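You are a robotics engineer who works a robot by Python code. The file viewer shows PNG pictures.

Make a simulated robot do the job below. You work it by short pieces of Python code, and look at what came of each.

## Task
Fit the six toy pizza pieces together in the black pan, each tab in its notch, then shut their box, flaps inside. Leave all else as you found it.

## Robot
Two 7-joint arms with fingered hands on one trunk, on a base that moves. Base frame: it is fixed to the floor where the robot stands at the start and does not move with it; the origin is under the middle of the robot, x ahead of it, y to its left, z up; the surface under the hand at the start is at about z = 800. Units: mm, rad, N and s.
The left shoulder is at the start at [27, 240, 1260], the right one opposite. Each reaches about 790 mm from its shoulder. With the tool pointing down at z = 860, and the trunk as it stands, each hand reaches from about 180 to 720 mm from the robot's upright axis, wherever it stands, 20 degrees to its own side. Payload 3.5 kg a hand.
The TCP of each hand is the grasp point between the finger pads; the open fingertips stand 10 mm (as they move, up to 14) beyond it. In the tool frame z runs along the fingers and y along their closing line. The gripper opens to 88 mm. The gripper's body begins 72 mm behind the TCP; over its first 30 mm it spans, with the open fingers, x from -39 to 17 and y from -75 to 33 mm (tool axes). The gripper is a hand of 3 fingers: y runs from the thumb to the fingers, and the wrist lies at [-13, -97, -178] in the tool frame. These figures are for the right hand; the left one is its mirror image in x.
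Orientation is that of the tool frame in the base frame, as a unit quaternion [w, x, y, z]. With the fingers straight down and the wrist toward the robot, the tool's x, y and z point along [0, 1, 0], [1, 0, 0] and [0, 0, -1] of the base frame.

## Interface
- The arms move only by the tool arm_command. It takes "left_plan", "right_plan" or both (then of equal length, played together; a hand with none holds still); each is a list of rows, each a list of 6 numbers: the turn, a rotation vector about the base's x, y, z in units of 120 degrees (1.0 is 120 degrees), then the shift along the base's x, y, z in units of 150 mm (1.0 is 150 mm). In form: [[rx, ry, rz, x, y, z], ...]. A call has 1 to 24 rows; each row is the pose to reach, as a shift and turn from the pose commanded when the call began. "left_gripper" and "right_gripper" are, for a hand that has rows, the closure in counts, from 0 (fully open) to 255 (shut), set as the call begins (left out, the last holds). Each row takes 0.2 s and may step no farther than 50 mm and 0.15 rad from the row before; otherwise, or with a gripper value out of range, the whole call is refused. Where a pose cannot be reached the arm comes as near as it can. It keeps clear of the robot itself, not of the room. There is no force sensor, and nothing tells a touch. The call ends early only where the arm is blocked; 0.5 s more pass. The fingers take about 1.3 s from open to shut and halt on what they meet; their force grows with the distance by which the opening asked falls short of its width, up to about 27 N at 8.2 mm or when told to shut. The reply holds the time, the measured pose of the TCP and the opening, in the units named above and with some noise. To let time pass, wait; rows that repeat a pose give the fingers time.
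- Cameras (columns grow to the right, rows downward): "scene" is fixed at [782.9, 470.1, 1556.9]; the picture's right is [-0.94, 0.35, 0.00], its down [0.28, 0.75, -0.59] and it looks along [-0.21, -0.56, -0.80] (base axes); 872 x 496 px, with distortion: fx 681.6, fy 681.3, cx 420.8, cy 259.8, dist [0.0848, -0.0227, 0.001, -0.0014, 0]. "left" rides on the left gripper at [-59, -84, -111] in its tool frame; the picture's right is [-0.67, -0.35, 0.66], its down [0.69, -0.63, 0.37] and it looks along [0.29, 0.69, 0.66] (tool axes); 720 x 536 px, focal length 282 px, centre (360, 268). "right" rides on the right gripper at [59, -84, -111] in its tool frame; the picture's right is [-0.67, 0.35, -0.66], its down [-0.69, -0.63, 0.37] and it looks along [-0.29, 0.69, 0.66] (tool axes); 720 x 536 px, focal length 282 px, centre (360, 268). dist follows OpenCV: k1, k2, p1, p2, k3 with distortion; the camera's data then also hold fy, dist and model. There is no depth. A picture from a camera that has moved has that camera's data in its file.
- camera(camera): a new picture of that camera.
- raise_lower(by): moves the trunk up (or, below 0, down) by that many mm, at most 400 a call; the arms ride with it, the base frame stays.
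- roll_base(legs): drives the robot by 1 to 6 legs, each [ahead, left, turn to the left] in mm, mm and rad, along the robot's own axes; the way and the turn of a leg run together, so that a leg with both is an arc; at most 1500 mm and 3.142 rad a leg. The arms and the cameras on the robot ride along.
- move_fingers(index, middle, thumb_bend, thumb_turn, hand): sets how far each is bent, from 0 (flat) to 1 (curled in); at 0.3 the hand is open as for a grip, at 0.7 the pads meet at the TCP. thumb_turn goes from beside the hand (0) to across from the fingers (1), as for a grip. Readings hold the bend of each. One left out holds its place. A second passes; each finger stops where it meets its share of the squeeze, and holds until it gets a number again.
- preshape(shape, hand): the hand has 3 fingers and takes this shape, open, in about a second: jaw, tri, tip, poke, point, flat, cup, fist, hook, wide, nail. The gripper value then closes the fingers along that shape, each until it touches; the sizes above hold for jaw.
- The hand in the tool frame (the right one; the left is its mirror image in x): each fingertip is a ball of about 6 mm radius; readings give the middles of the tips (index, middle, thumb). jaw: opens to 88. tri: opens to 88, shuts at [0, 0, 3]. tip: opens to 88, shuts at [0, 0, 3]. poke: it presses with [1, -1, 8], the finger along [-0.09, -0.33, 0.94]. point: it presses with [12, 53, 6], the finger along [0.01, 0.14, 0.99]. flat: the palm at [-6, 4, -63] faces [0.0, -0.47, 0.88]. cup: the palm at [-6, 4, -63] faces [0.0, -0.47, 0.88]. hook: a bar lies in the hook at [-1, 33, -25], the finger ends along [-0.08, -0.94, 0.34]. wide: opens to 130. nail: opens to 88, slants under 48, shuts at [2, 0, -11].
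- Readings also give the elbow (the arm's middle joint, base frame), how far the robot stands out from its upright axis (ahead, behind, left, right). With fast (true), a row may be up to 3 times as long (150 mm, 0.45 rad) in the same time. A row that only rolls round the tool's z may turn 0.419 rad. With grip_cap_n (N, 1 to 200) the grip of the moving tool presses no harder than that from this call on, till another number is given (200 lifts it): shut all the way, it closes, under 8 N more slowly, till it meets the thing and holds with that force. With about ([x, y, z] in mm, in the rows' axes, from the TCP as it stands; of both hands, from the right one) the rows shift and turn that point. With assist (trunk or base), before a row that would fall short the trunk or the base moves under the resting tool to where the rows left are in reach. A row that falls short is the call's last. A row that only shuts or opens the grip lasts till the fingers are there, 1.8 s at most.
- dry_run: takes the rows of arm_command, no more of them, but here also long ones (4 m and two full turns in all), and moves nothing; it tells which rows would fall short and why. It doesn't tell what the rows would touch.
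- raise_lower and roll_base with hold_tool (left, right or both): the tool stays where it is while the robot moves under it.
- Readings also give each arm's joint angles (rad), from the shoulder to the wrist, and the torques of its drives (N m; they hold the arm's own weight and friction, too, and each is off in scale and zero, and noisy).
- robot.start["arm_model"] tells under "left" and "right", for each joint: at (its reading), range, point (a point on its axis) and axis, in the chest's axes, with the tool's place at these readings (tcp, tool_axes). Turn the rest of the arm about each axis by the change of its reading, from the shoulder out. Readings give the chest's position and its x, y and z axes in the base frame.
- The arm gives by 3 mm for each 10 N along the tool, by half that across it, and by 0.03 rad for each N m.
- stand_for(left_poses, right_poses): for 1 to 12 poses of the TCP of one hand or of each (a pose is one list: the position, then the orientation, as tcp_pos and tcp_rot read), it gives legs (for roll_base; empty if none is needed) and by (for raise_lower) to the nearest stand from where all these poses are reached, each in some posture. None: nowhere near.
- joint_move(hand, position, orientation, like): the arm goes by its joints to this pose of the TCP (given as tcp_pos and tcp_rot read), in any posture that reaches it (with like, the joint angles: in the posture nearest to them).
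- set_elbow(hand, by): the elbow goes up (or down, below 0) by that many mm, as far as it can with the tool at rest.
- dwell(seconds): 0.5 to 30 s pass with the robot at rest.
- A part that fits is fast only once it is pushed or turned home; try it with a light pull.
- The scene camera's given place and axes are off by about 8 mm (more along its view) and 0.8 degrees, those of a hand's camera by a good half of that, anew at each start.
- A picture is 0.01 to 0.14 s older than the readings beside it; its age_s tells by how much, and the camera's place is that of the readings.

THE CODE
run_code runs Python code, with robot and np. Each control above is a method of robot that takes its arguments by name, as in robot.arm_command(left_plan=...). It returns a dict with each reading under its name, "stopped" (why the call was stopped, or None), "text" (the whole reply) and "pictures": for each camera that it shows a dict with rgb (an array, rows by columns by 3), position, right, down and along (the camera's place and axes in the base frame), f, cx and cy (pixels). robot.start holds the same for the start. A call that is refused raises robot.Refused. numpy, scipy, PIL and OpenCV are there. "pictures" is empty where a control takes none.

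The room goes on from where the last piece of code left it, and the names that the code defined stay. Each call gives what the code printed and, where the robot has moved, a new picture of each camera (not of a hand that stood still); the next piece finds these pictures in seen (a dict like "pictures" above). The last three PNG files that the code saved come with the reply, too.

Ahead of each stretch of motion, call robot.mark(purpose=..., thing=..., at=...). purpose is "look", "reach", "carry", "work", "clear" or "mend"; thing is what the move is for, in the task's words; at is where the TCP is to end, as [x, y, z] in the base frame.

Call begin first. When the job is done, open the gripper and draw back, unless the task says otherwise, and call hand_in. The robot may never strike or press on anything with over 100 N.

Request:
begin()

```text
The code runs in /workdir/runs/start0.
t: 0.0
left_tcp_pos: [434.0, 182.5, 984.7]
left_tcp_rot: [0.0, 0.707, 0.708, 0.0]
left_opening: 87.9
left_shape: jaw
left_bend: [0.3, 0.3, 0.3, 0.97]
left_fingertips: [[-5.3, 48.8, 2.3], [8.4, 50.1, 2.6], [-0.5, -49.9, 0.7]]
left_joint angles: [0.274, -0.072, -0.037, 2.173, 0.641, -2.182, 0.815]
left_joint torques: [4.93, -0.42, 0.49, 3.4, -0.12, 0.16, 0.03]
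left_elbow: [122.2, 212.3, 974.4]
right_tcp_pos: [442.6, -133.3, 983.1]
right_tcp_rot: [0.0, 0.707, 0.707, 0.0]
right_opening: 87.6
right_shape: jaw
right_bend: [0.3, 0.3, 0.3, 0.97]
right_fingertips: [[5.2, 49.4, 1.8], [-9.5, 50.0, 2.0], [-0.2, -49.6, 1.3]]
right_joint angles: [0.323, -0.098, -0.162, 2.093, 0.55, -2.157, 0.918]
right_joint torques: [7.9, -1.05, -0.6, 3.93, -0.02, 0.19, 0.14]
right_elbow: [131.2, -200.0, 976.0]
trunk travel left (down, up): [-335.0, 120.0]
robot x, y, heading: [0.7, 2.4, 0.0]
stands out: [508.0, 230.0, 302.0, 303.0]
chest position: [-16.4, -0.0, 1260.2]
chest axes: [[0.9991, 0.0, -0.0413], [0.0, 1.0, -0.0001], [0.0413, 0.0001, 0.9991]]
at 0 s; pictures: scene, right, left
```

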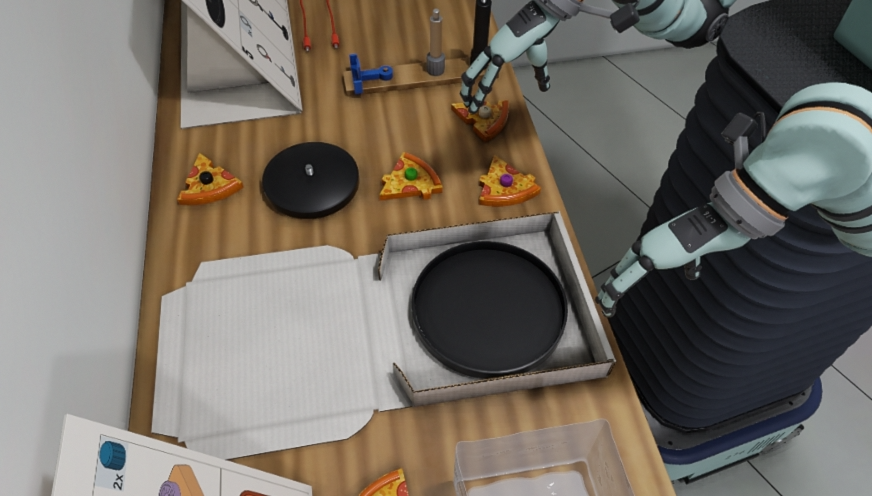

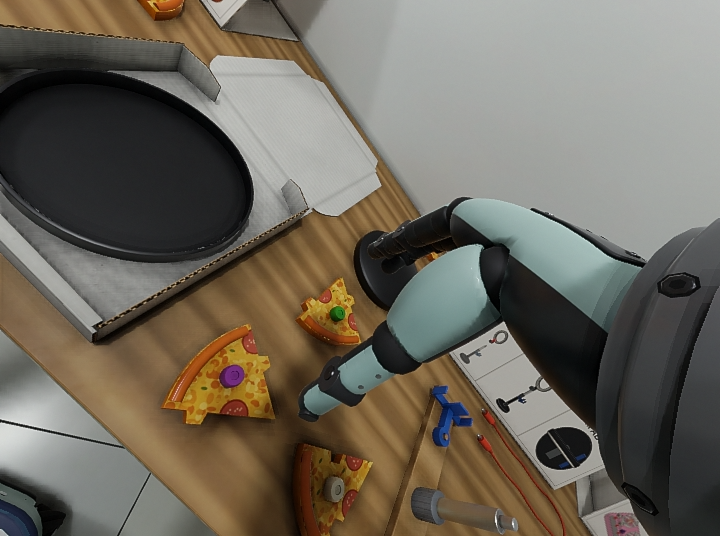

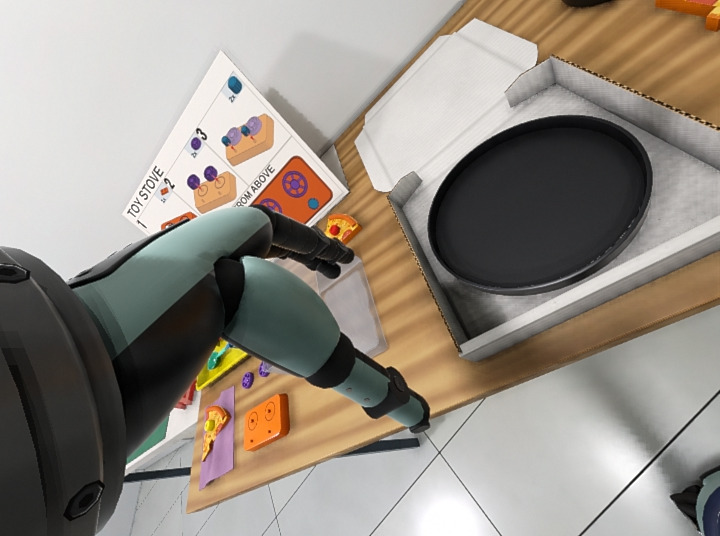

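```python
import os, json, cv2
from PIL import Image
print(os.getcwd(), os.listdir('.'))
S=robot.start
print(S.keys())
for k,v in S['pictures'].items():
    print(k,{a:(b if a!='rgb' else b.shape) for a,b in v.items()})
print(json.dumps(S['arm_model'],default=lambda x:np.asarray(x).tolist()))
print(S['text'])
def sv(img,name,scale=1,box=None):
    if box is not None:
        x0,y0,x1,y1=box; img=img[y0:y1,x0:x1]
    im=Image.fromarray(np.asarray(img,dtype=np.uint8))
    if scale!=1: im=im.resize((int(im.width*scale),int(im.height*scale)),Image.LANCZOS)
    im.save(name)
P0=S['pictures']
sv(P0['scene']['rgb'],'a.png',2)
sv(P0['left']['rgb'],'b.png',2)
sv(P0['right']['rgb'],'c.png',2)
```

```text
/workdir/runs/start0 ['now.json', '.link', '.new', '.mark', '.shown', 'printed.txt', 'pics']
dict_keys(['stopped', 'text', 't', 'left_tcp_pos', 'left_tcp_rot', 'left_opening', 'left_shape', 'left_bend', 'left_fingertips', 'left_joint angles', 'left_joint torques', 'left_elbow', 'right_tcp_pos', 'right_tcp_rot', 'right_opening', 'right_shape', 'right_bend', 'right_fingertips', 'right_joint angles', 'right_joint torques', 'right_elbow', 'trunk travel left (down, up)', 'robot x, y, heading', 'stands out', 'chest position', 'chest axes', 'pictures', 'arm_model'])
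scene {'position': array([ 782.9,  470.1, 1556.9]), 'right': array([-0.9379,  0.347 ,  0.    ]), 'down': array([ 0.2791,  0.7542, -0.5944]), 'along': array([-0.2062, -0.5574, -0.8042]), 'f': 681.6, 'cx': 420.8, 'cy': 259.8, 'fy': 681.3, 'dist': array([ 0.0848, -0.0227,  0.001 , -0.0014,  0.    ]), 'model': 'radial', 'age_s': 0.115, 'rgb': (496, 872, 3)}
right {'position': array([ 358.4,  -74.1, 1094.2]), 'right': array([ 0.3485, -0.67  ,  0.6555]), 'down': array([-0.6305, -0.6851, -0.365 ]), 'along': array([ 0.6935, -0.2861, -0.6612]), 'f': 282.3, 'cx': 360.0, 'cy': 268.0, 'age_s': 0.091, 'rgb': (536, 720, 3)}
left {'position': array([ 347.9,  123.4, 1094.1]), 'right': array([-0.3501, -0.6693, -0.6553]), 'down': array([-0.6303,  0.6859, -0.3638]), 'along': array([ 0.6929,  0.2856, -0.6619]), 'f': 282.3, 'cx': 360.0, 'cy': 268.0, 'age_s': 0.111, 'rgb': (536, 720, 3)}
{"left": {"at": [0.27471, -0.07173, -0.03595, 2.17328, 0.64001, -2.18219, 0.81559], "range": [[-1.15192, 2.96706], [-0.40143, 2.56563], [-2.56563, 2.56563], [0.03491, 2.51327], [-2.86234, 2.86234], [-2.86234, 2.86234], [-3.00197, 3.00197]], "point": [[37.9, 172.8, 1.2], [43.3, 240.0, 1.9], [66.3, 232.6, -85.2], [147.6, 212.0, -280.7], [228.3, 203.7, -229.6], [353.7, 194.1, -81.4], [388.6, 194.2, -123.9]], "axis": [[0.0005, -0.9553, -0.2956], [0.9621, -0.0802, 0.2608], [-0.2544, 0.0819, 0.9636], [-0.1332, -0.9899, 0.049], [-0.6451, 0.0491, -0.7625], [-0.8043, -0.5941, -0.0137], [-0.6344, -0.0009, 0.773]], "slides": [false, false, false, false, false, false, false], "tcp": [457.9, 181.6, -255.0], "tool_axes": [[-0.0006, 1.0, 0.0007], [0.9991, 0.0006, 0.0414], [0.0414, 0.0007, -0.9991]]}, "right": {"at": [0.32289, -0.09756, -0.16301, 2.09265, 0.55065, -2.15758, 0.91769], "range": [[-1.15192, 2.96706], [-0.40143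, 2.56563], [-2.56563, 2.56563], [0.03491, 2.51327], [-2.86234, 2.86234], [-2.86234, 2.86234], [-3.00197, 3.00197]], "point": [[37.9, -173.2, 1.1], [44.2, -240.3, 2.1], [70.8, -230.2, -83.7], [159.2, -199.4, -274.7], [238.9, -178.0, -225.8], [364.7, -146.1, -81.1], [399.6, -146.1, -123.6]], "axis": [[-0.0005, -0.9554, 0.2954], [-0.9478, -0.0937, -0.3047], [0.2941, 0.1116, -0.9492], [0.2751, -0.961, -0.0277], [0.647, 0.1637, 0.7447], [0.8488, -0.5264, 0.05], [0.6346, -0.0002, -0.7728]], "slides": [false, false, false, false, false, false, false], "tcp": [468.9, -133.5, -254.7], "tool_axes": [[0.0003, 1.0, 0.0], [0.9991, -0.0003, 0.0418], [0.0418, 0.0, -0.9991]]}}
t: 0.0
left_tcp_pos: [434.0, 182.5, 984.7]
left_tcp_rot: [0.0, 0.707, 0.708, 0.0]
left_opening: 87.9
left_shape: jaw
left_bend: [0.3, 0.3, 0.3, 0.97]
left_fingertips: [[-5.3, 48.8, 2.3], [8.4, 50.1, 2.6], [-0.5, -49.9, 0.7]]
left_joint angles: [0.274, -0.072, -0.037, 2.173, 0.641, -2.182, 0.815]
left_joint torques: [4.93, -0.42, 0.49, 3.4, -0.12, 0.16, 0.03]
left_elbow: [122.2, 212.3, 974.4]
right_tcp_pos: [442.6, -133.3, 983.1]
right_tcp_rot: [0.0, 0.707, 0.707, 0.0]
right_opening: 87.6
right_shape: jaw
right_bend: [0.3, 0.3, 0.3, 0.97]
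right_fingertips: [[5.2, 49.4, 1.8], [-9.5, 50.0, 2.0], [-0.2, -49.6, 1.3]]
right_joint angles: [0.323, -0.098, -0.162, 2.093, 0.55, -2.157, 0.918]
right_joint torques: [7.9, -1.05, -0.6, 3.93, -0.02, 0.19, 0.14]
right_elbow: [131.2, -200.0, 976.0]
trunk travel left (down, up): [-335.0, 120.0]
robot x, y, heading: [0.7, 2.4, 0.0]
stands out: [508.0, 230.0, 302.0, 303.0]
chest position: [-16.4, -0.0, 1260.2]
chest axes: [[0.9991, 0.0, -0.0413], [0.0, 1.0, -0.0001], [0.0413, 0.0001, 0.9991]]
at 0 s; pictures: a.png, b.png, c.png
```

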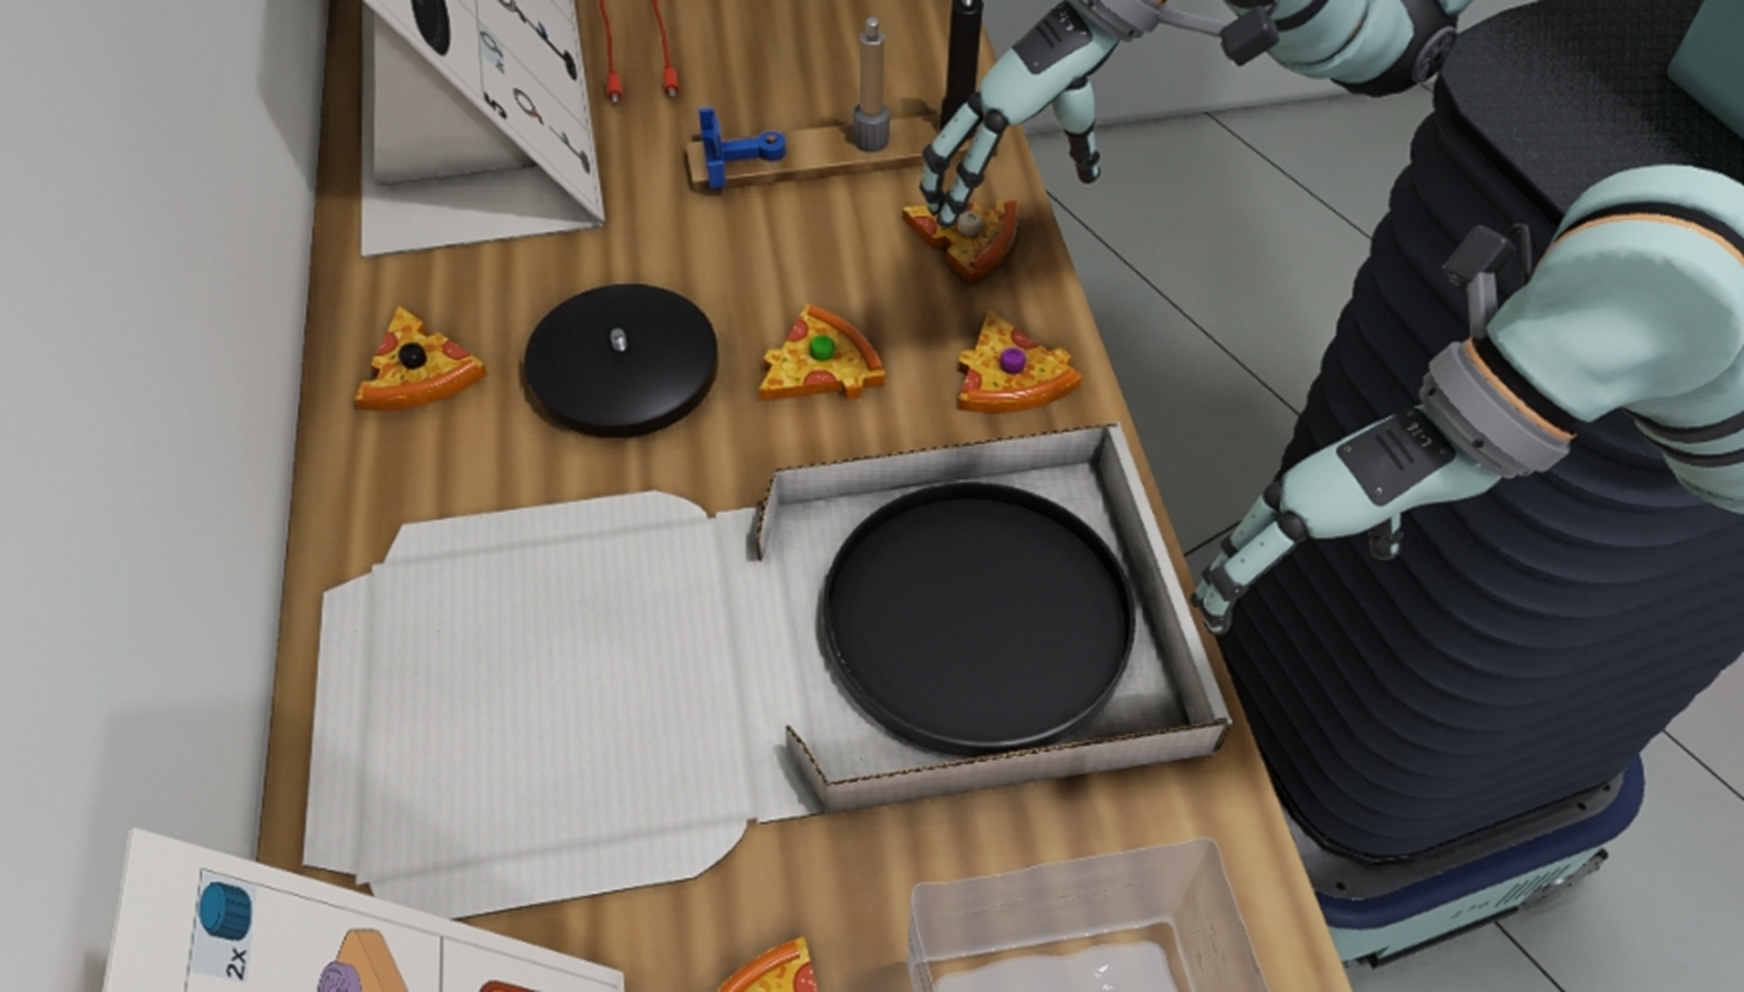

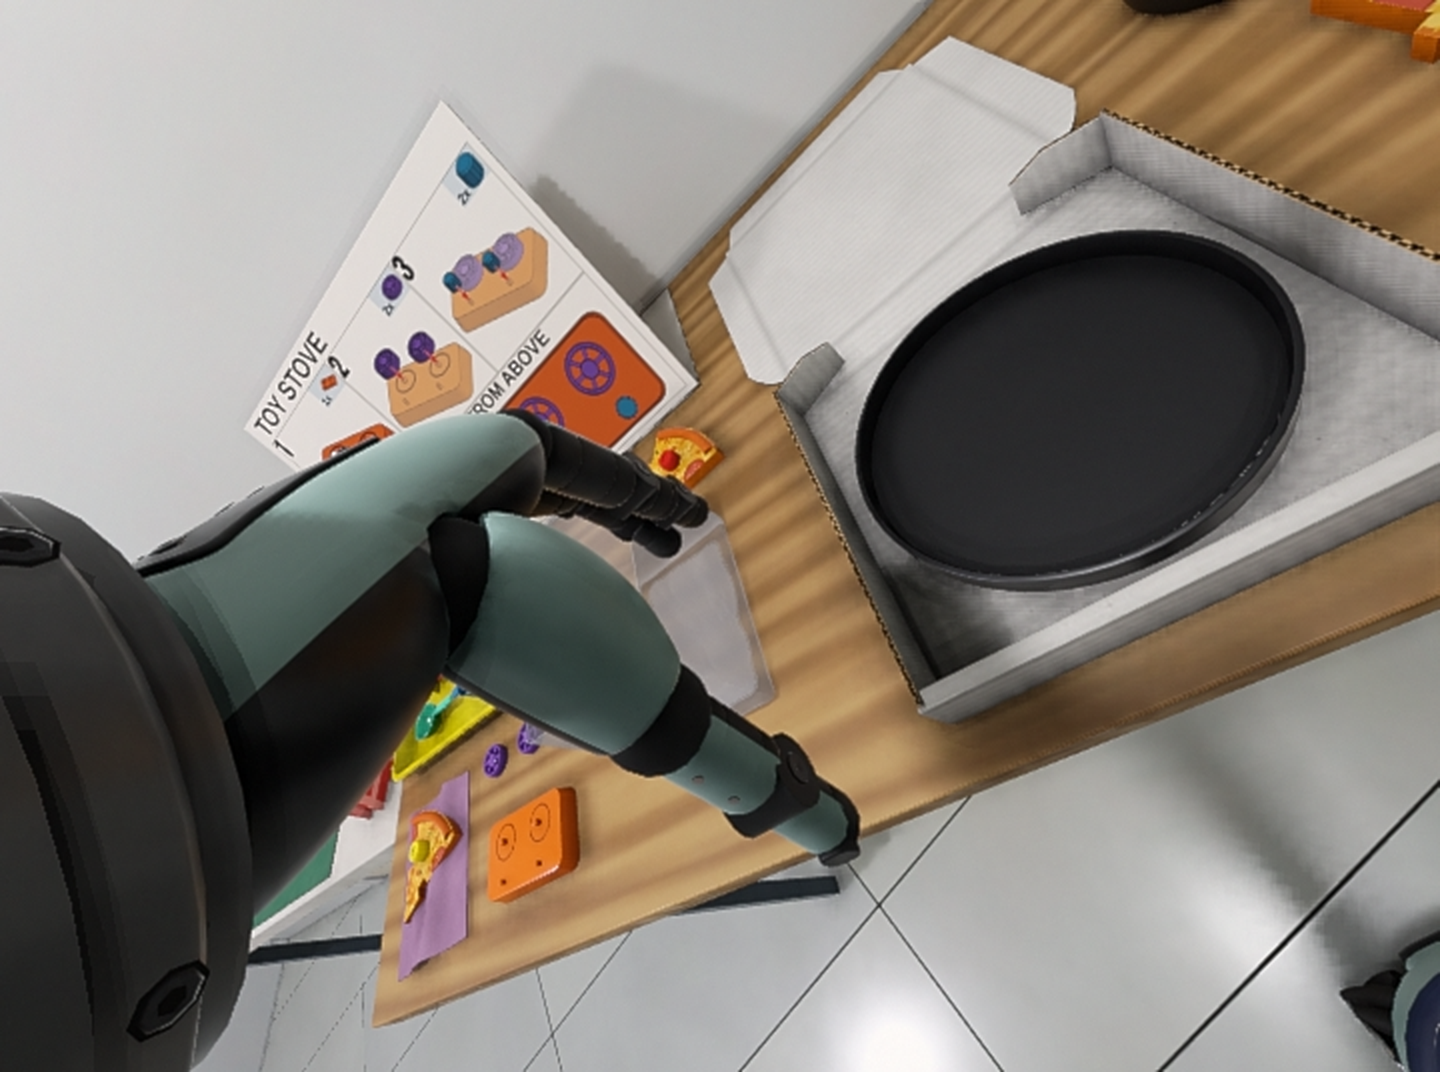

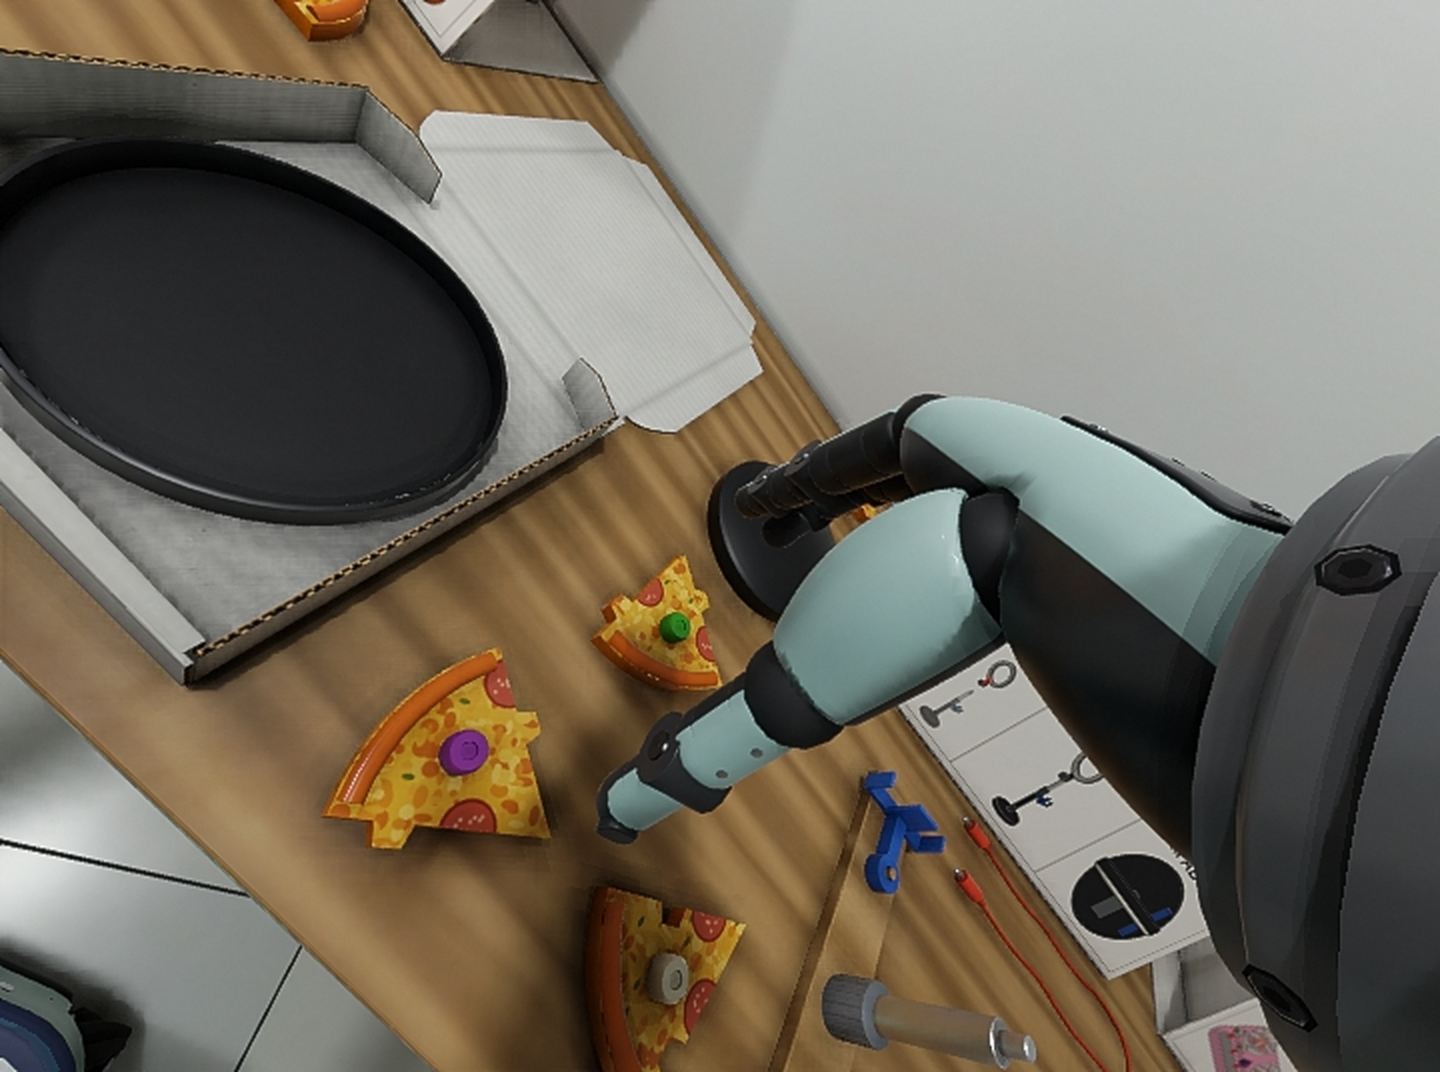

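```python
from scipy.spatial.transform import Rotation as Rot
from scipy.optimize import least_squares
def camR(c): return np.array([c['right'],c['down'],c['along']],float)
def proj(c,P):
    P=np.asarray(P,float); sh=P.shape[:-1]; P=P.reshape(-1,3)
    q=(P-np.asarray(c['position']))@camR(c).T
    z=np.where(q[:,2]>1e-3,q[:,2],1e-3)
    x=q[:,0]/z; y=q[:,1]/z
    if c.get('dist') is not None:
        k1,k2,p1,p2,k3=c['dist']; r2=np.minimum(x*x+y*y,2.0)
        rad=1+k1*r2+k2*r2*r2+k3*r2**3
        x,y=x*rad+2*p1*x*y+p2*(r2+2*x*x), y*rad+p1*(r2+2*y*y)+2*p2*x*y
    return np.stack([c['f']*x+c['cx'],c.get('fy',c['f'])*y+c['cy']],-1).reshape(sh+(2,))
def ray(c,uv):
    u,v=uv
    x=(u-c['cx'])/c['f']; y=(v-c['cy'])/c.get('fy',c['f'])
    if c.get('dist') is not None:
        K=np.array([[c['f'],0,c['cx']],[0,c.get('fy',c['f']),c['cy']],[0,0,1]])
        x,y=cv2.undistortPoints(np.array([[[u,v]]],float),K,np.array(c['dist'],float))[0,0]
    d=camR(c).T@np.array([x,y,1.]); return d/np.linalg.norm(d)
def onz(c,uv,z):
    d=ray(c,uv); p=np.asarray(c['position'],float); return p+d*(z-p[2])/d[2]
def tri(obs):
    A=np.zeros((3,3)); b=np.zeros(3)
    for c,uv in obs:
        d=ray(c,uv); M=np.eye(3)-np.outer(d,d); A+=M; b+=M@np.asarray(c['position'])
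    X=np.linalg.solve(A,b)
    return X,[np.round(proj(c,X)-np.array(uv),1) for c,uv in obs]
def ortho(c,z,xr,yr,s=2,grid=50,lab=True):
    # picture: up = +x, left = +y
    xs=np.arange(xr[1],xr[0],-1/s); ys=np.arange(yr[1],yr[0],-1/s)
    Y,X=np.meshgrid(ys,xs); uv=proj(c,np.stack([X,Y,np.full_like(X,z)],-1)).astype(np.float32)
    im=cv2.remap(np.ascontiguousarray(c['rgb']),uv[...,0],uv[...,1],cv2.INTER_CUBIC)
    if grid:
        ov=im.copy()
        for x in np.arange(np.ceil(xr[0]/grid)*grid,xr[1],grid):
            r=int(round((xr[1]-x)*s)); cv2.line(ov,(0,r),(im.shape[1],r),(0,255,255),1)
        for y in np.arange(np.ceil(yr[0]/grid)*grid,yr[1],grid):
            q=int(round((yr[1]-y)*s)); cv2.line(ov,(q,0),(q,im.shape[0]),(0,255,255),1)
        im=cv2.addWeighted(ov,0.35,im,0.65,0)
        if lab:
            for x in np.arange(np.ceil(xr[0]/grid)*grid,xr[1],grid):
                cv2.putText(im,str(int(x)),(2,int((xr[1]-x)*s)-2),0,0.4,(0,0,255),1)
            for y in np.arange(np.ceil(yr[0]/grid)*grid,yr[1],grid):
                cv2.putText(im,str(int(y)),(int((yr[1]-y)*s)+2,12),0,0.4,(0,0,255),1)
    return im
sv(ortho(P0['scene'],800,(300,1050),(-500,500),1.5),'a.png')
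sv(ortho(P0['left'],800,(300,1050),(-200,1100),1.2),'b.png')
sv(ortho(P0['right'],800,(300,1050),(-500,500),1.5),'c.png')
```

```text
at 0 s; pictures: a.png, b.png, c.png
```

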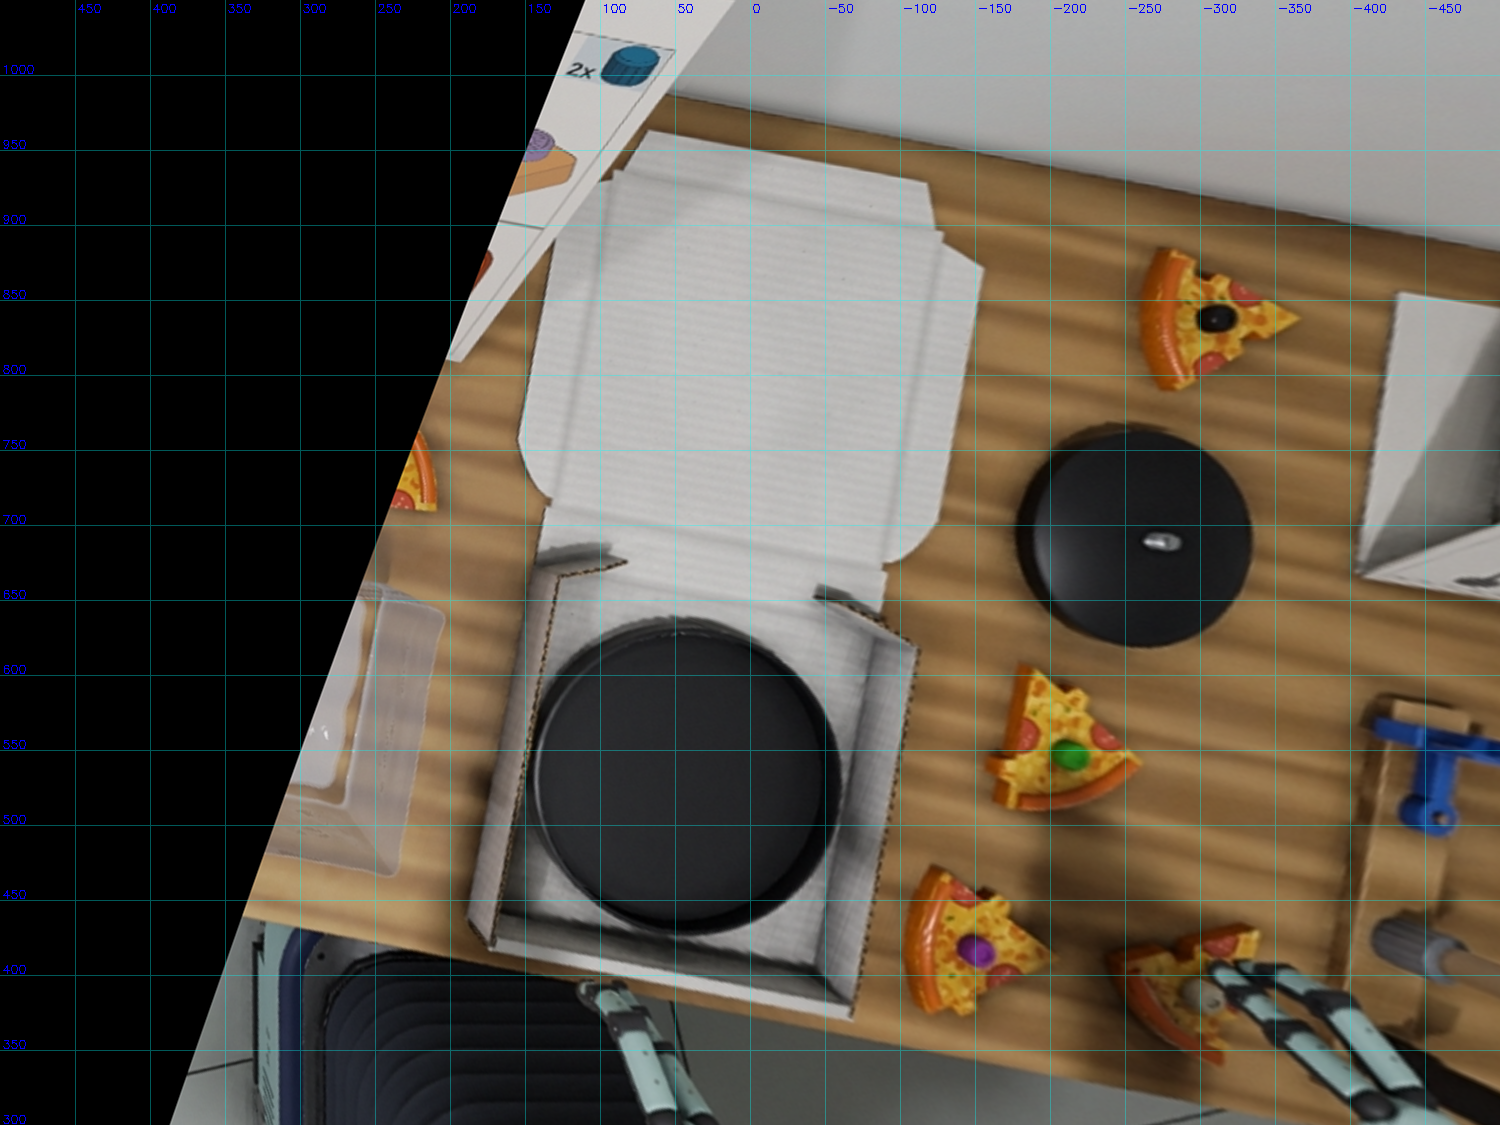

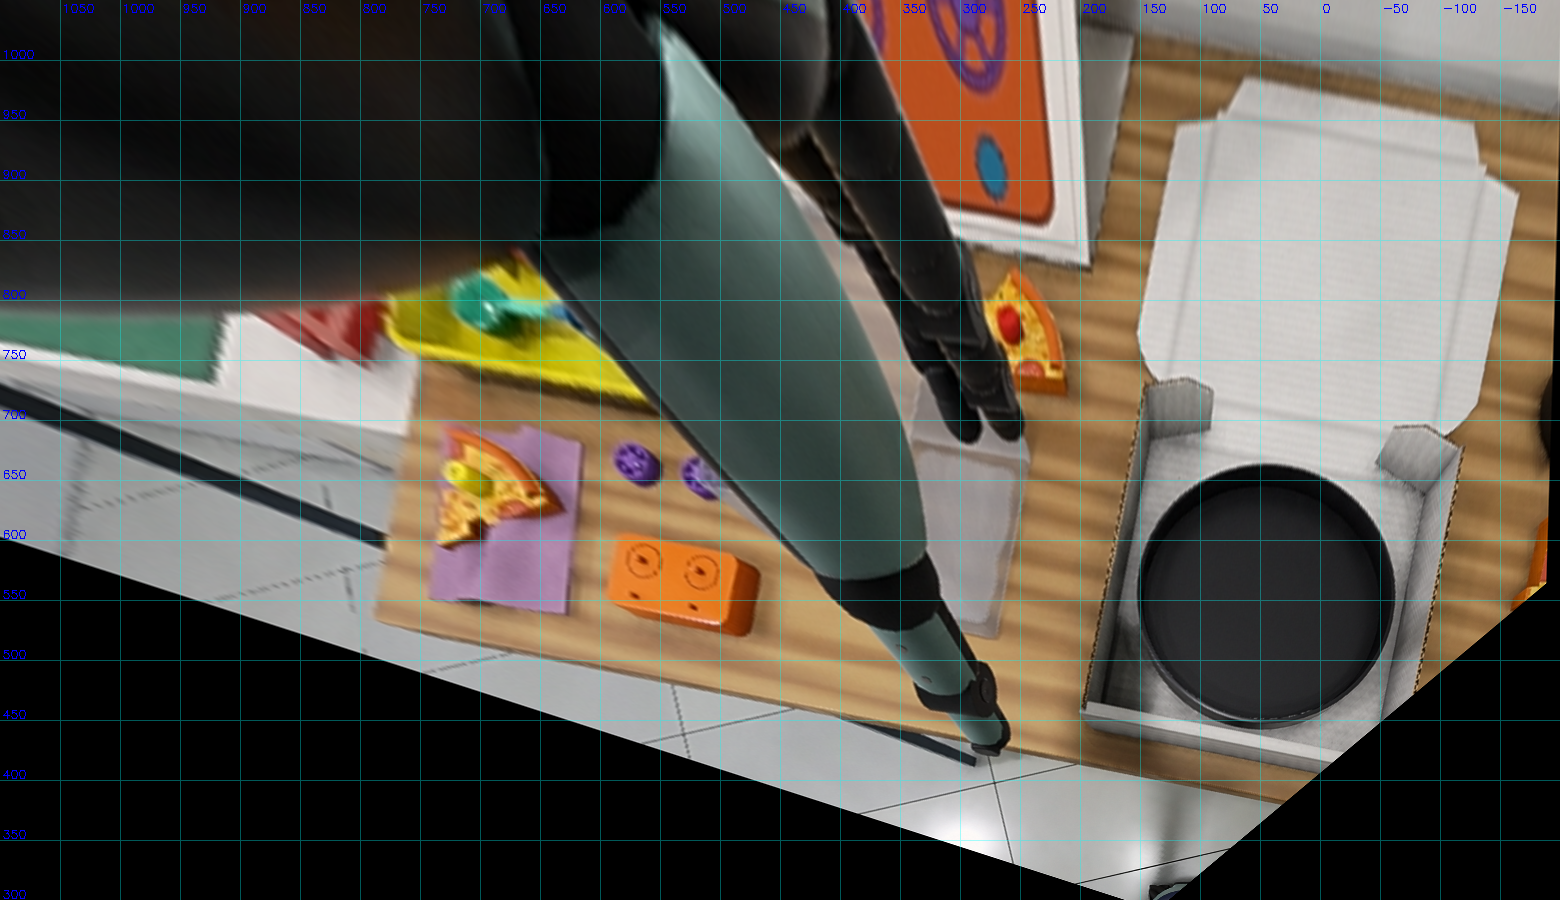

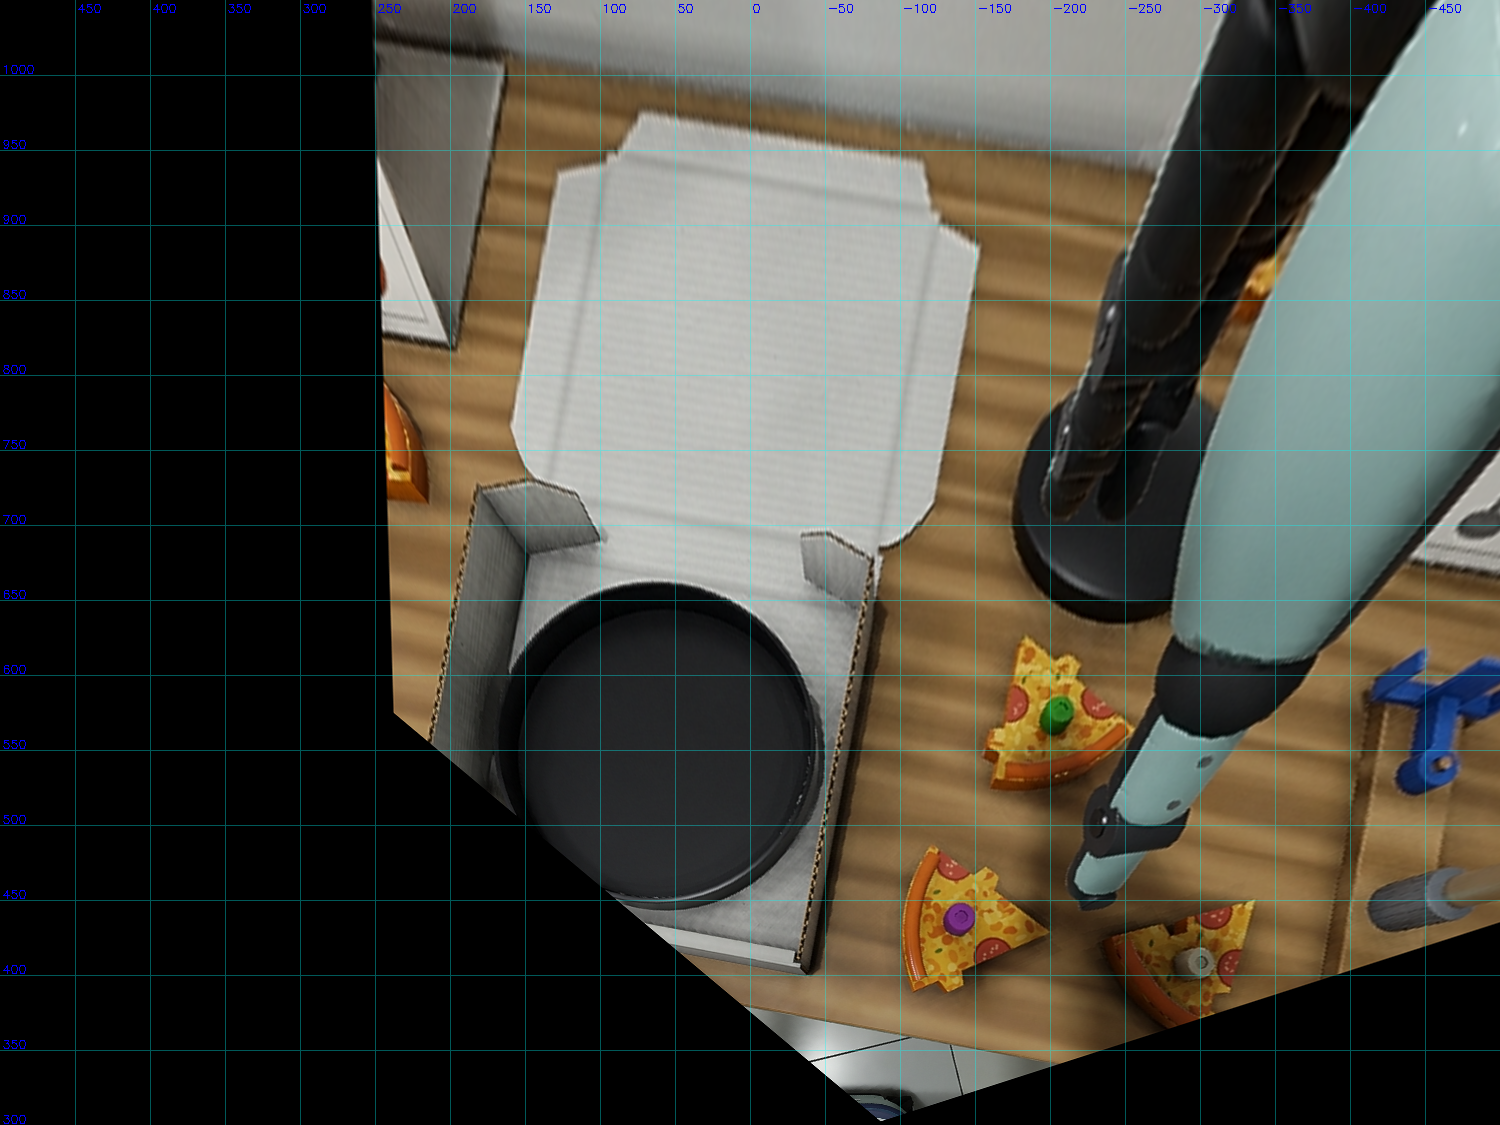

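```python
import time
def shot(cam,n=6):
    ims=[];ps=[]
    for i in range(n):
        r=robot.camera(camera=cam); c=r['pictures'][cam]; ims.append(c['rgb'].astype(np.float32)); ps.append(c)
    c=dict(ps[-1]); c['rgb']=np.clip(np.mean(ims,0)+0.5,0,255).astype(np.uint8)
    for k in ['position','right','down','along']: c[k]=np.mean([np.asarray(p[k],float) for p in ps],0)
    U,_,Vt=np.linalg.svd(camR(c)); R=U@Vt; c['right'],c['down'],c['along']=R
    c['spread']=np.std([np.asarray(p['position'],float) for p in ps],0)
    c['reply']={k:v for k,v in r.items() if k!='pictures'}
    return c
t=time.time()
A0={k:shot(k,8) for k in ['scene','left','right']}
print(time.time()-t)
for k in A0: print(k,A0[k]['position'],A0[k]['spread'],A0[k]['along'])
print(A0['left']['reply'])
def tile(ims,cols):
    h=max(i.shape[0] for i in ims); w=max(i.shape[1] for i in ims); rows=(len(ims)+cols-1)//cols
    out=np.zeros((rows*h,cols*w,3),np.uint8)
    for k,i in enumerate(ims): out[(k//cols)*h:(k//cols)*h+i.shape[0],(k%cols)*w:(k%cols)*w+i.shape[1]]=i
    return out
def crop(c,u,v,r=45,s=6):
    M=np.array([[s,0,-(u-r)*s],[0,s,-(v-r)*s]],float)
    return cv2.warpAffine(np.ascontiguousarray(c['rgb']),M,(int(2*r*s),int(2*r*s)),flags=cv2.INTER_CUBIC)
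sv(tile([crop(A0['scene'],*p) for p in [(209,180),(411,177),(508,182),(482,118),(385,480)]],3),'a.png')
sv(tile([crop(A0['right'],220,375,68,4),crop(A0['right'],329,312),crop(A0['right'],333,488,54,5),crop(A0['left'],342,230,27,10),crop(A0['left'],215,433,34,8),crop(A0['right'],160,10,34,8)],3),'b.png')
```

```text
15.698813676834106
scene [ 782.9  470.1 1556.9] [1.13686838e-13 5.68434189e-14 2.27373675e-13] [-0.20622623 -0.55743802 -0.80419749]
left [ 347.9  123.4 1094.1] [5.68434189e-14 1.42108547e-14 2.27373675e-13] [ 0.69296072  0.28564694 -0.66197527]
right [ 358.4  -74.1 1094.2] [5.68434189e-14 1.42108547e-14 0.00000000e+00] [ 0.69354387 -0.28608578 -0.66117458]
{'stopped': None, 'text': 'taken', 'taken': ''}
at 0 s; pictures: a.png, b.png
```

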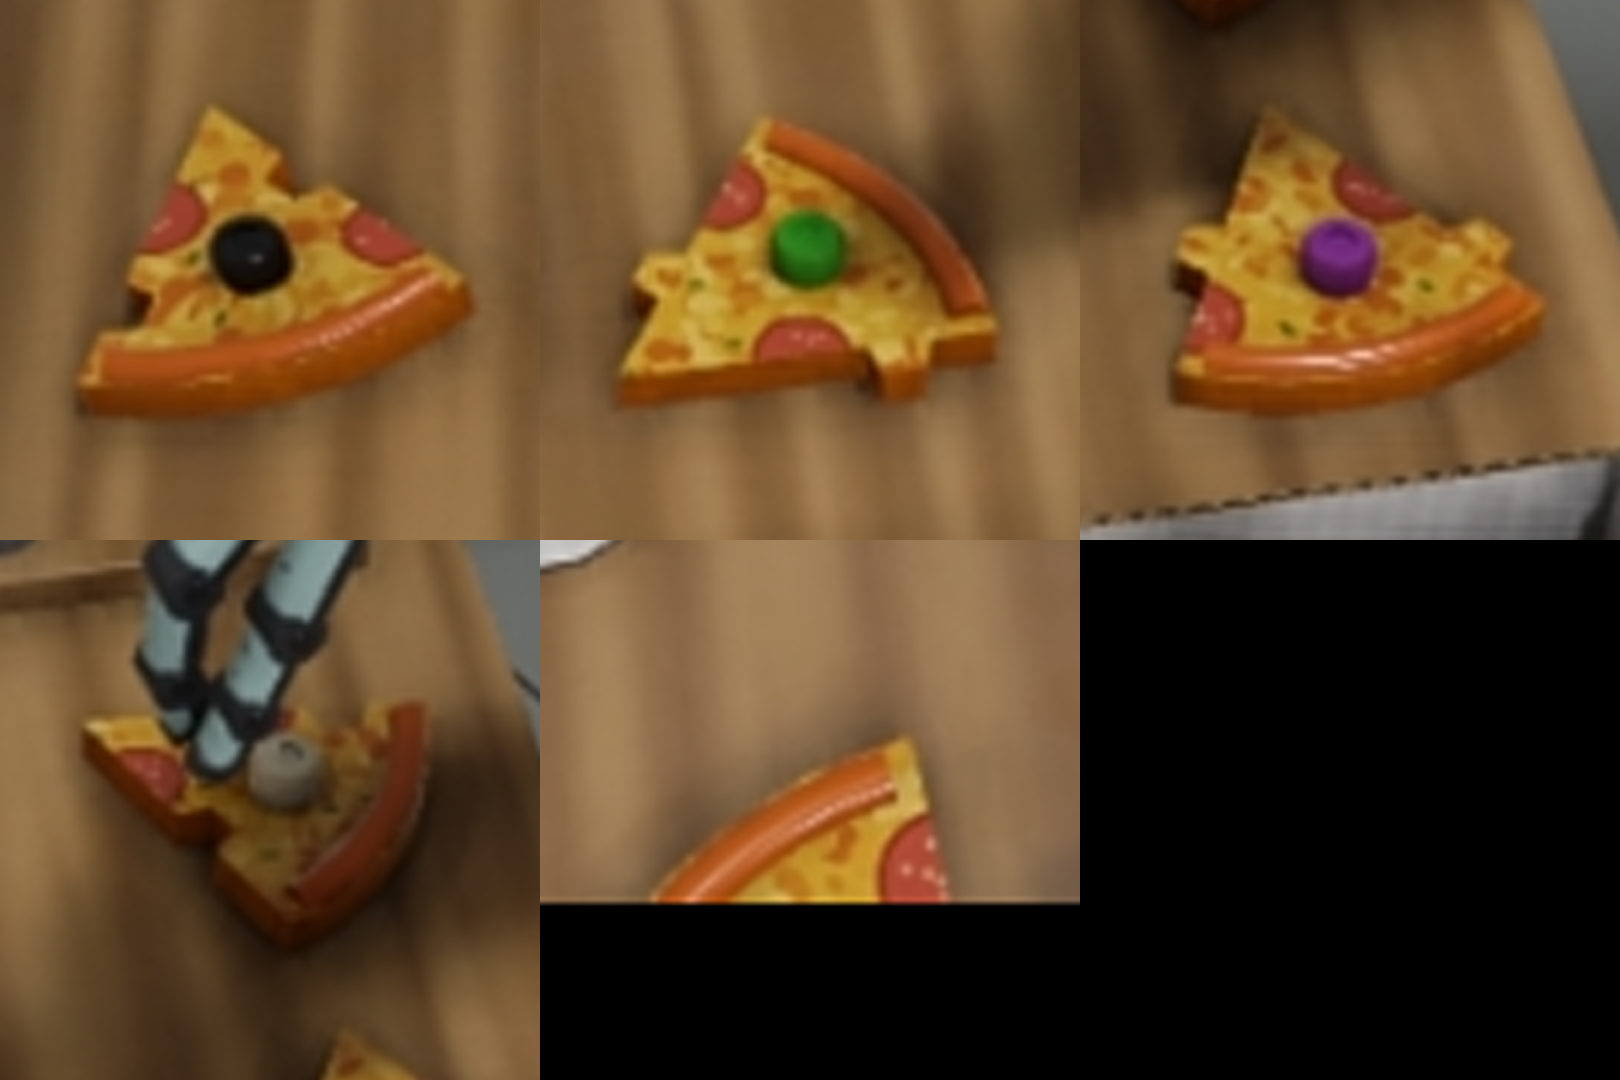

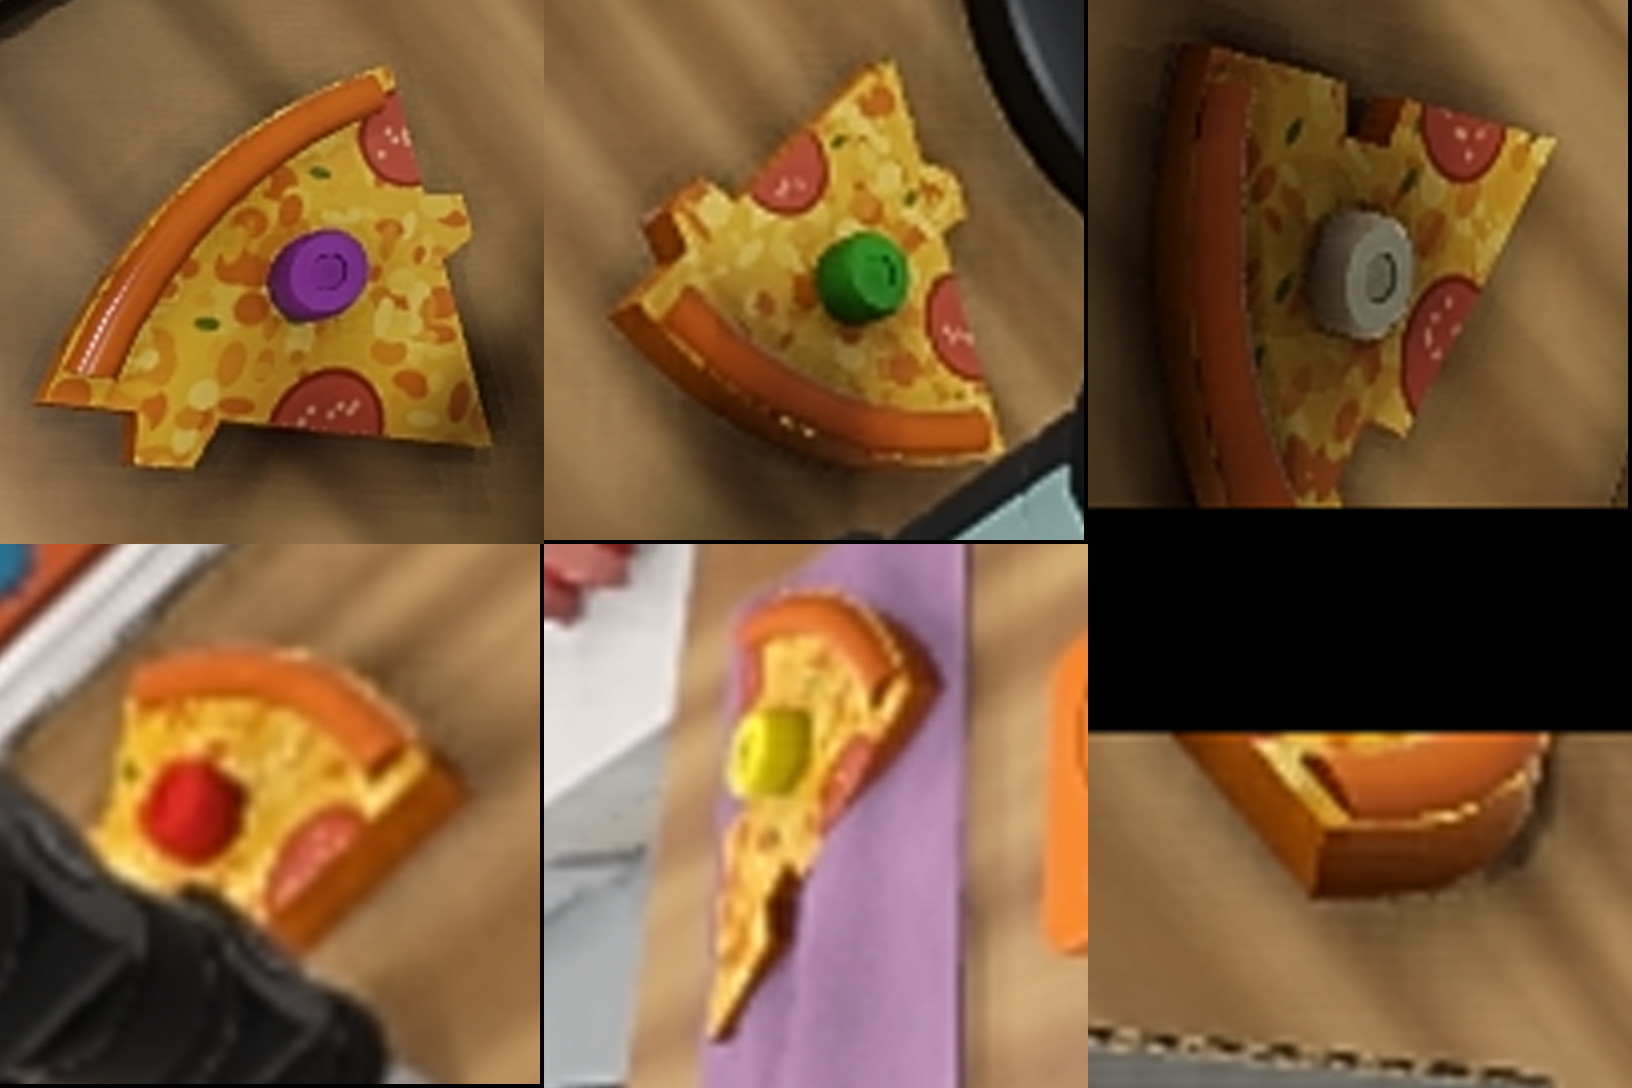

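```python
AM=S['arm_model']
def rotm(ax,a): return Rot.from_rotvec(np.asarray(ax)/np.linalg.norm(ax)*a).as_matrix()
def q2R(q): return Rot.from_quat([q[1],q[2],q[3],q[0]]).as_matrix()
def R2q(R):
    q=Rot.from_matrix(R).as_quat(); return [q[3],q[0],q[1],q[2]]
def rodr(a,t):
    K=np.array([[0,-a[2],a[1]],[a[2],0,-a[0]],[-a[1],a[0],0]]); return np.eye(3)+np.sin(t)*K+(1-np.cos(t))*K@K
MM={h:dict(at=np.array(AM[h]['at']),rng=np.array(AM[h]['range']),pt=np.array(AM[h]['point']),ax=np.array(AM[h]['axis'])/np.linalg.norm(AM[h]['axis'],axis=1)[:,None],tcp=np.array(AM[h]['tcp']),R=Rot.from_matrix(np.array(AM[h]['tool_axes']).T).as_matrix()) for h in AM}
def chest_of(r): return np.array(r['chest position']),np.array(r['chest axes']).T
def fk(h,q,ch,full=False):
    m=MM[h]; R=ch[1].copy(); t=ch[0].copy(); pts=[];axs=[]
    for i in range(7):
        pts.append(R@m['pt'][i]+t); axs.append(R@m['ax'][i])
        Ri=rodr(m['ax'][i],q[i]-m['at'][i]); t=t+R@(m['pt'][i]-Ri@m['pt'][i]); R=R@Ri
    p=R@m['tcp']+t; Rt=R@m['R']
    return (p,Rt,np.array(pts),np.array(axs)) if full else (p,Rt)
def ik(h,p,R,ch,q0,it=60,marg=0.03):
    m=MM[h]; q=np.array(q0,float); lo=m['rng'][:,0]+marg; hi=m['rng'][:,1]-marg
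    for k in range(it):
        pp,RR,pts,axs=fk(h,q,ch,True)
        e=np.r_[(p-pp)/200,Rot.from_matrix(R@RR.T).as_rotvec()]
        if np.linalg.norm(e)<1e-3: break
        J=np.r_[np.cross(axs,pp-pts).T/200,axs.T]
        W=np.ones(7)
        for _ in range(3):
            Jw=J*W; dq=W*(Jw.T@np.linalg.solve(Jw@Jw.T+1e-3*np.eye(6),e))
            bad=((q<=lo+1e-6)&(dq<0))|((q>=hi-1e-6)&(dq>0))
            if not bad.any(): break
            W[bad]=0
        n=np.abs(dq).max()
        if n>0.25: dq*=0.25/n
        q=np.clip(q+dq,lo,hi)
    return q,np.linalg.norm(e)
RD=np.array([[0,1,0],[1,0,0],[0,0,-1.]]).T
def Rz(d): return rodr(np.array([0,0,1.]),np.radians(d))
def Ry(d): return rodr(np.array([0,1.,0]),np.radians(d))
def Rx(d): return rodr(np.array([1.,0,0]),np.radians(d))
def Rdown(yaw,pitch=0,roll=0): return Rz(yaw)@Ry(-pitch)@Rx(roll)@RD   # pitch>0: fingers point forward
CH0=chest_of(S)
for h in ['left','right']: print(fk(h,S[h+'_joint angles'],CH0)[0],S[h+'_tcp_pos'])
def yawrange(h,p,ch,pitch=0):
    out=[]
    q,e=ik(h,np.array(p,float),Rdown(0,pitch),ch,S[h+'_joint angles'])
    for y in range(-180,181,15):
        q=np.array(S[h+'_joint angles'])
        for f in np.linspace(0,1,7)[1:]:
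            q,e=ik(h,np.array(p,float),Rdown(y*f,pitch),ch,q,25)
        if e<5e-3: out.append(y)
    return out
for h,p in [('right',(420,-140,825)),('right',(550,-205,825)),('right',(395,-295,825)),('right',(540,55,825)),('left',(540,55,825)),('left',(750,250,825))]:
    print(h,p,yawrange(h,p,CH0))
print(robot.stand_for(right_poses=[[840,-305,825]+R2q(Rdown(0))]))
print(robot.stand_for(left_poses=[[750,255,825]+R2q(Rdown(0))]))
print(robot.stand_for(left_poses=[[640,690,825]+R2q(Rdown(30))]))
print(onz(A0['scene'],(690,462),230),onz(A0['scene'],(660,425),300),onz(A0['scene'],(820,385),230))
```

```text
[430.32253742 181.01164302 986.17583342] [434.0, 182.5, 984.7]
[ 441.71567514 -133.70926549  986.58353668] [442.6, -133.3, 983.1]
right (420, -140, 825) [-105, -90, -75, -60, -45, -30, -15, 0, 15, 30, 45, 60, 75, 90, 105, 120, 135, 150, 165, 180]
right (550, -205, 825) [-90, -75, -60, -45, -30, -15, 0, 15, 30, 45, 60, 75, 90]
right (395, -295, 825) [-165, -135, -120, -105, -90, -75, -60, -45, -30, -15, 0, 15, 30, 45, 60, 75, 90, 105, 120, 135, 150, 165, 180]
right (540, 55, 825) [-30, -15, 0, 15, 30, 45, 60, 75]
left (540, 55, 825) [-90, -75, -60, -45, -30, -15, 0, 15, 30, 45, 60]
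left (750, 250, 825) []
{'stopped': None, 'text': 'legs: [[150.0, 0.0, 0.0]]\nby: -300.0', 'legs': [[150.0, 0.0, 0.0]], 'by': -300.0, 'pictures': {}}
{'stopped': None, 'text': 'legs: [[75.0, 0.0, 0.0]]\nby: -300.0', 'legs': [[75.0, 0.0, 0.0]], 'by': -300.0, 'pictures': {}}
{'stopped': None, 'text': 'legs: [[150.0, 150.0, 0.0]]\nby: -100.0', 'legs': [[150.0, 150.0, 0.0]], 'by': -100.0, 'pictures': {}}
[118.9331565  194.40331384 230.        ] [166.03899822 128.76159158 300.        ] [-225.7298979  143.0068738  230.       ]
at 0 s; pictures: scene
```

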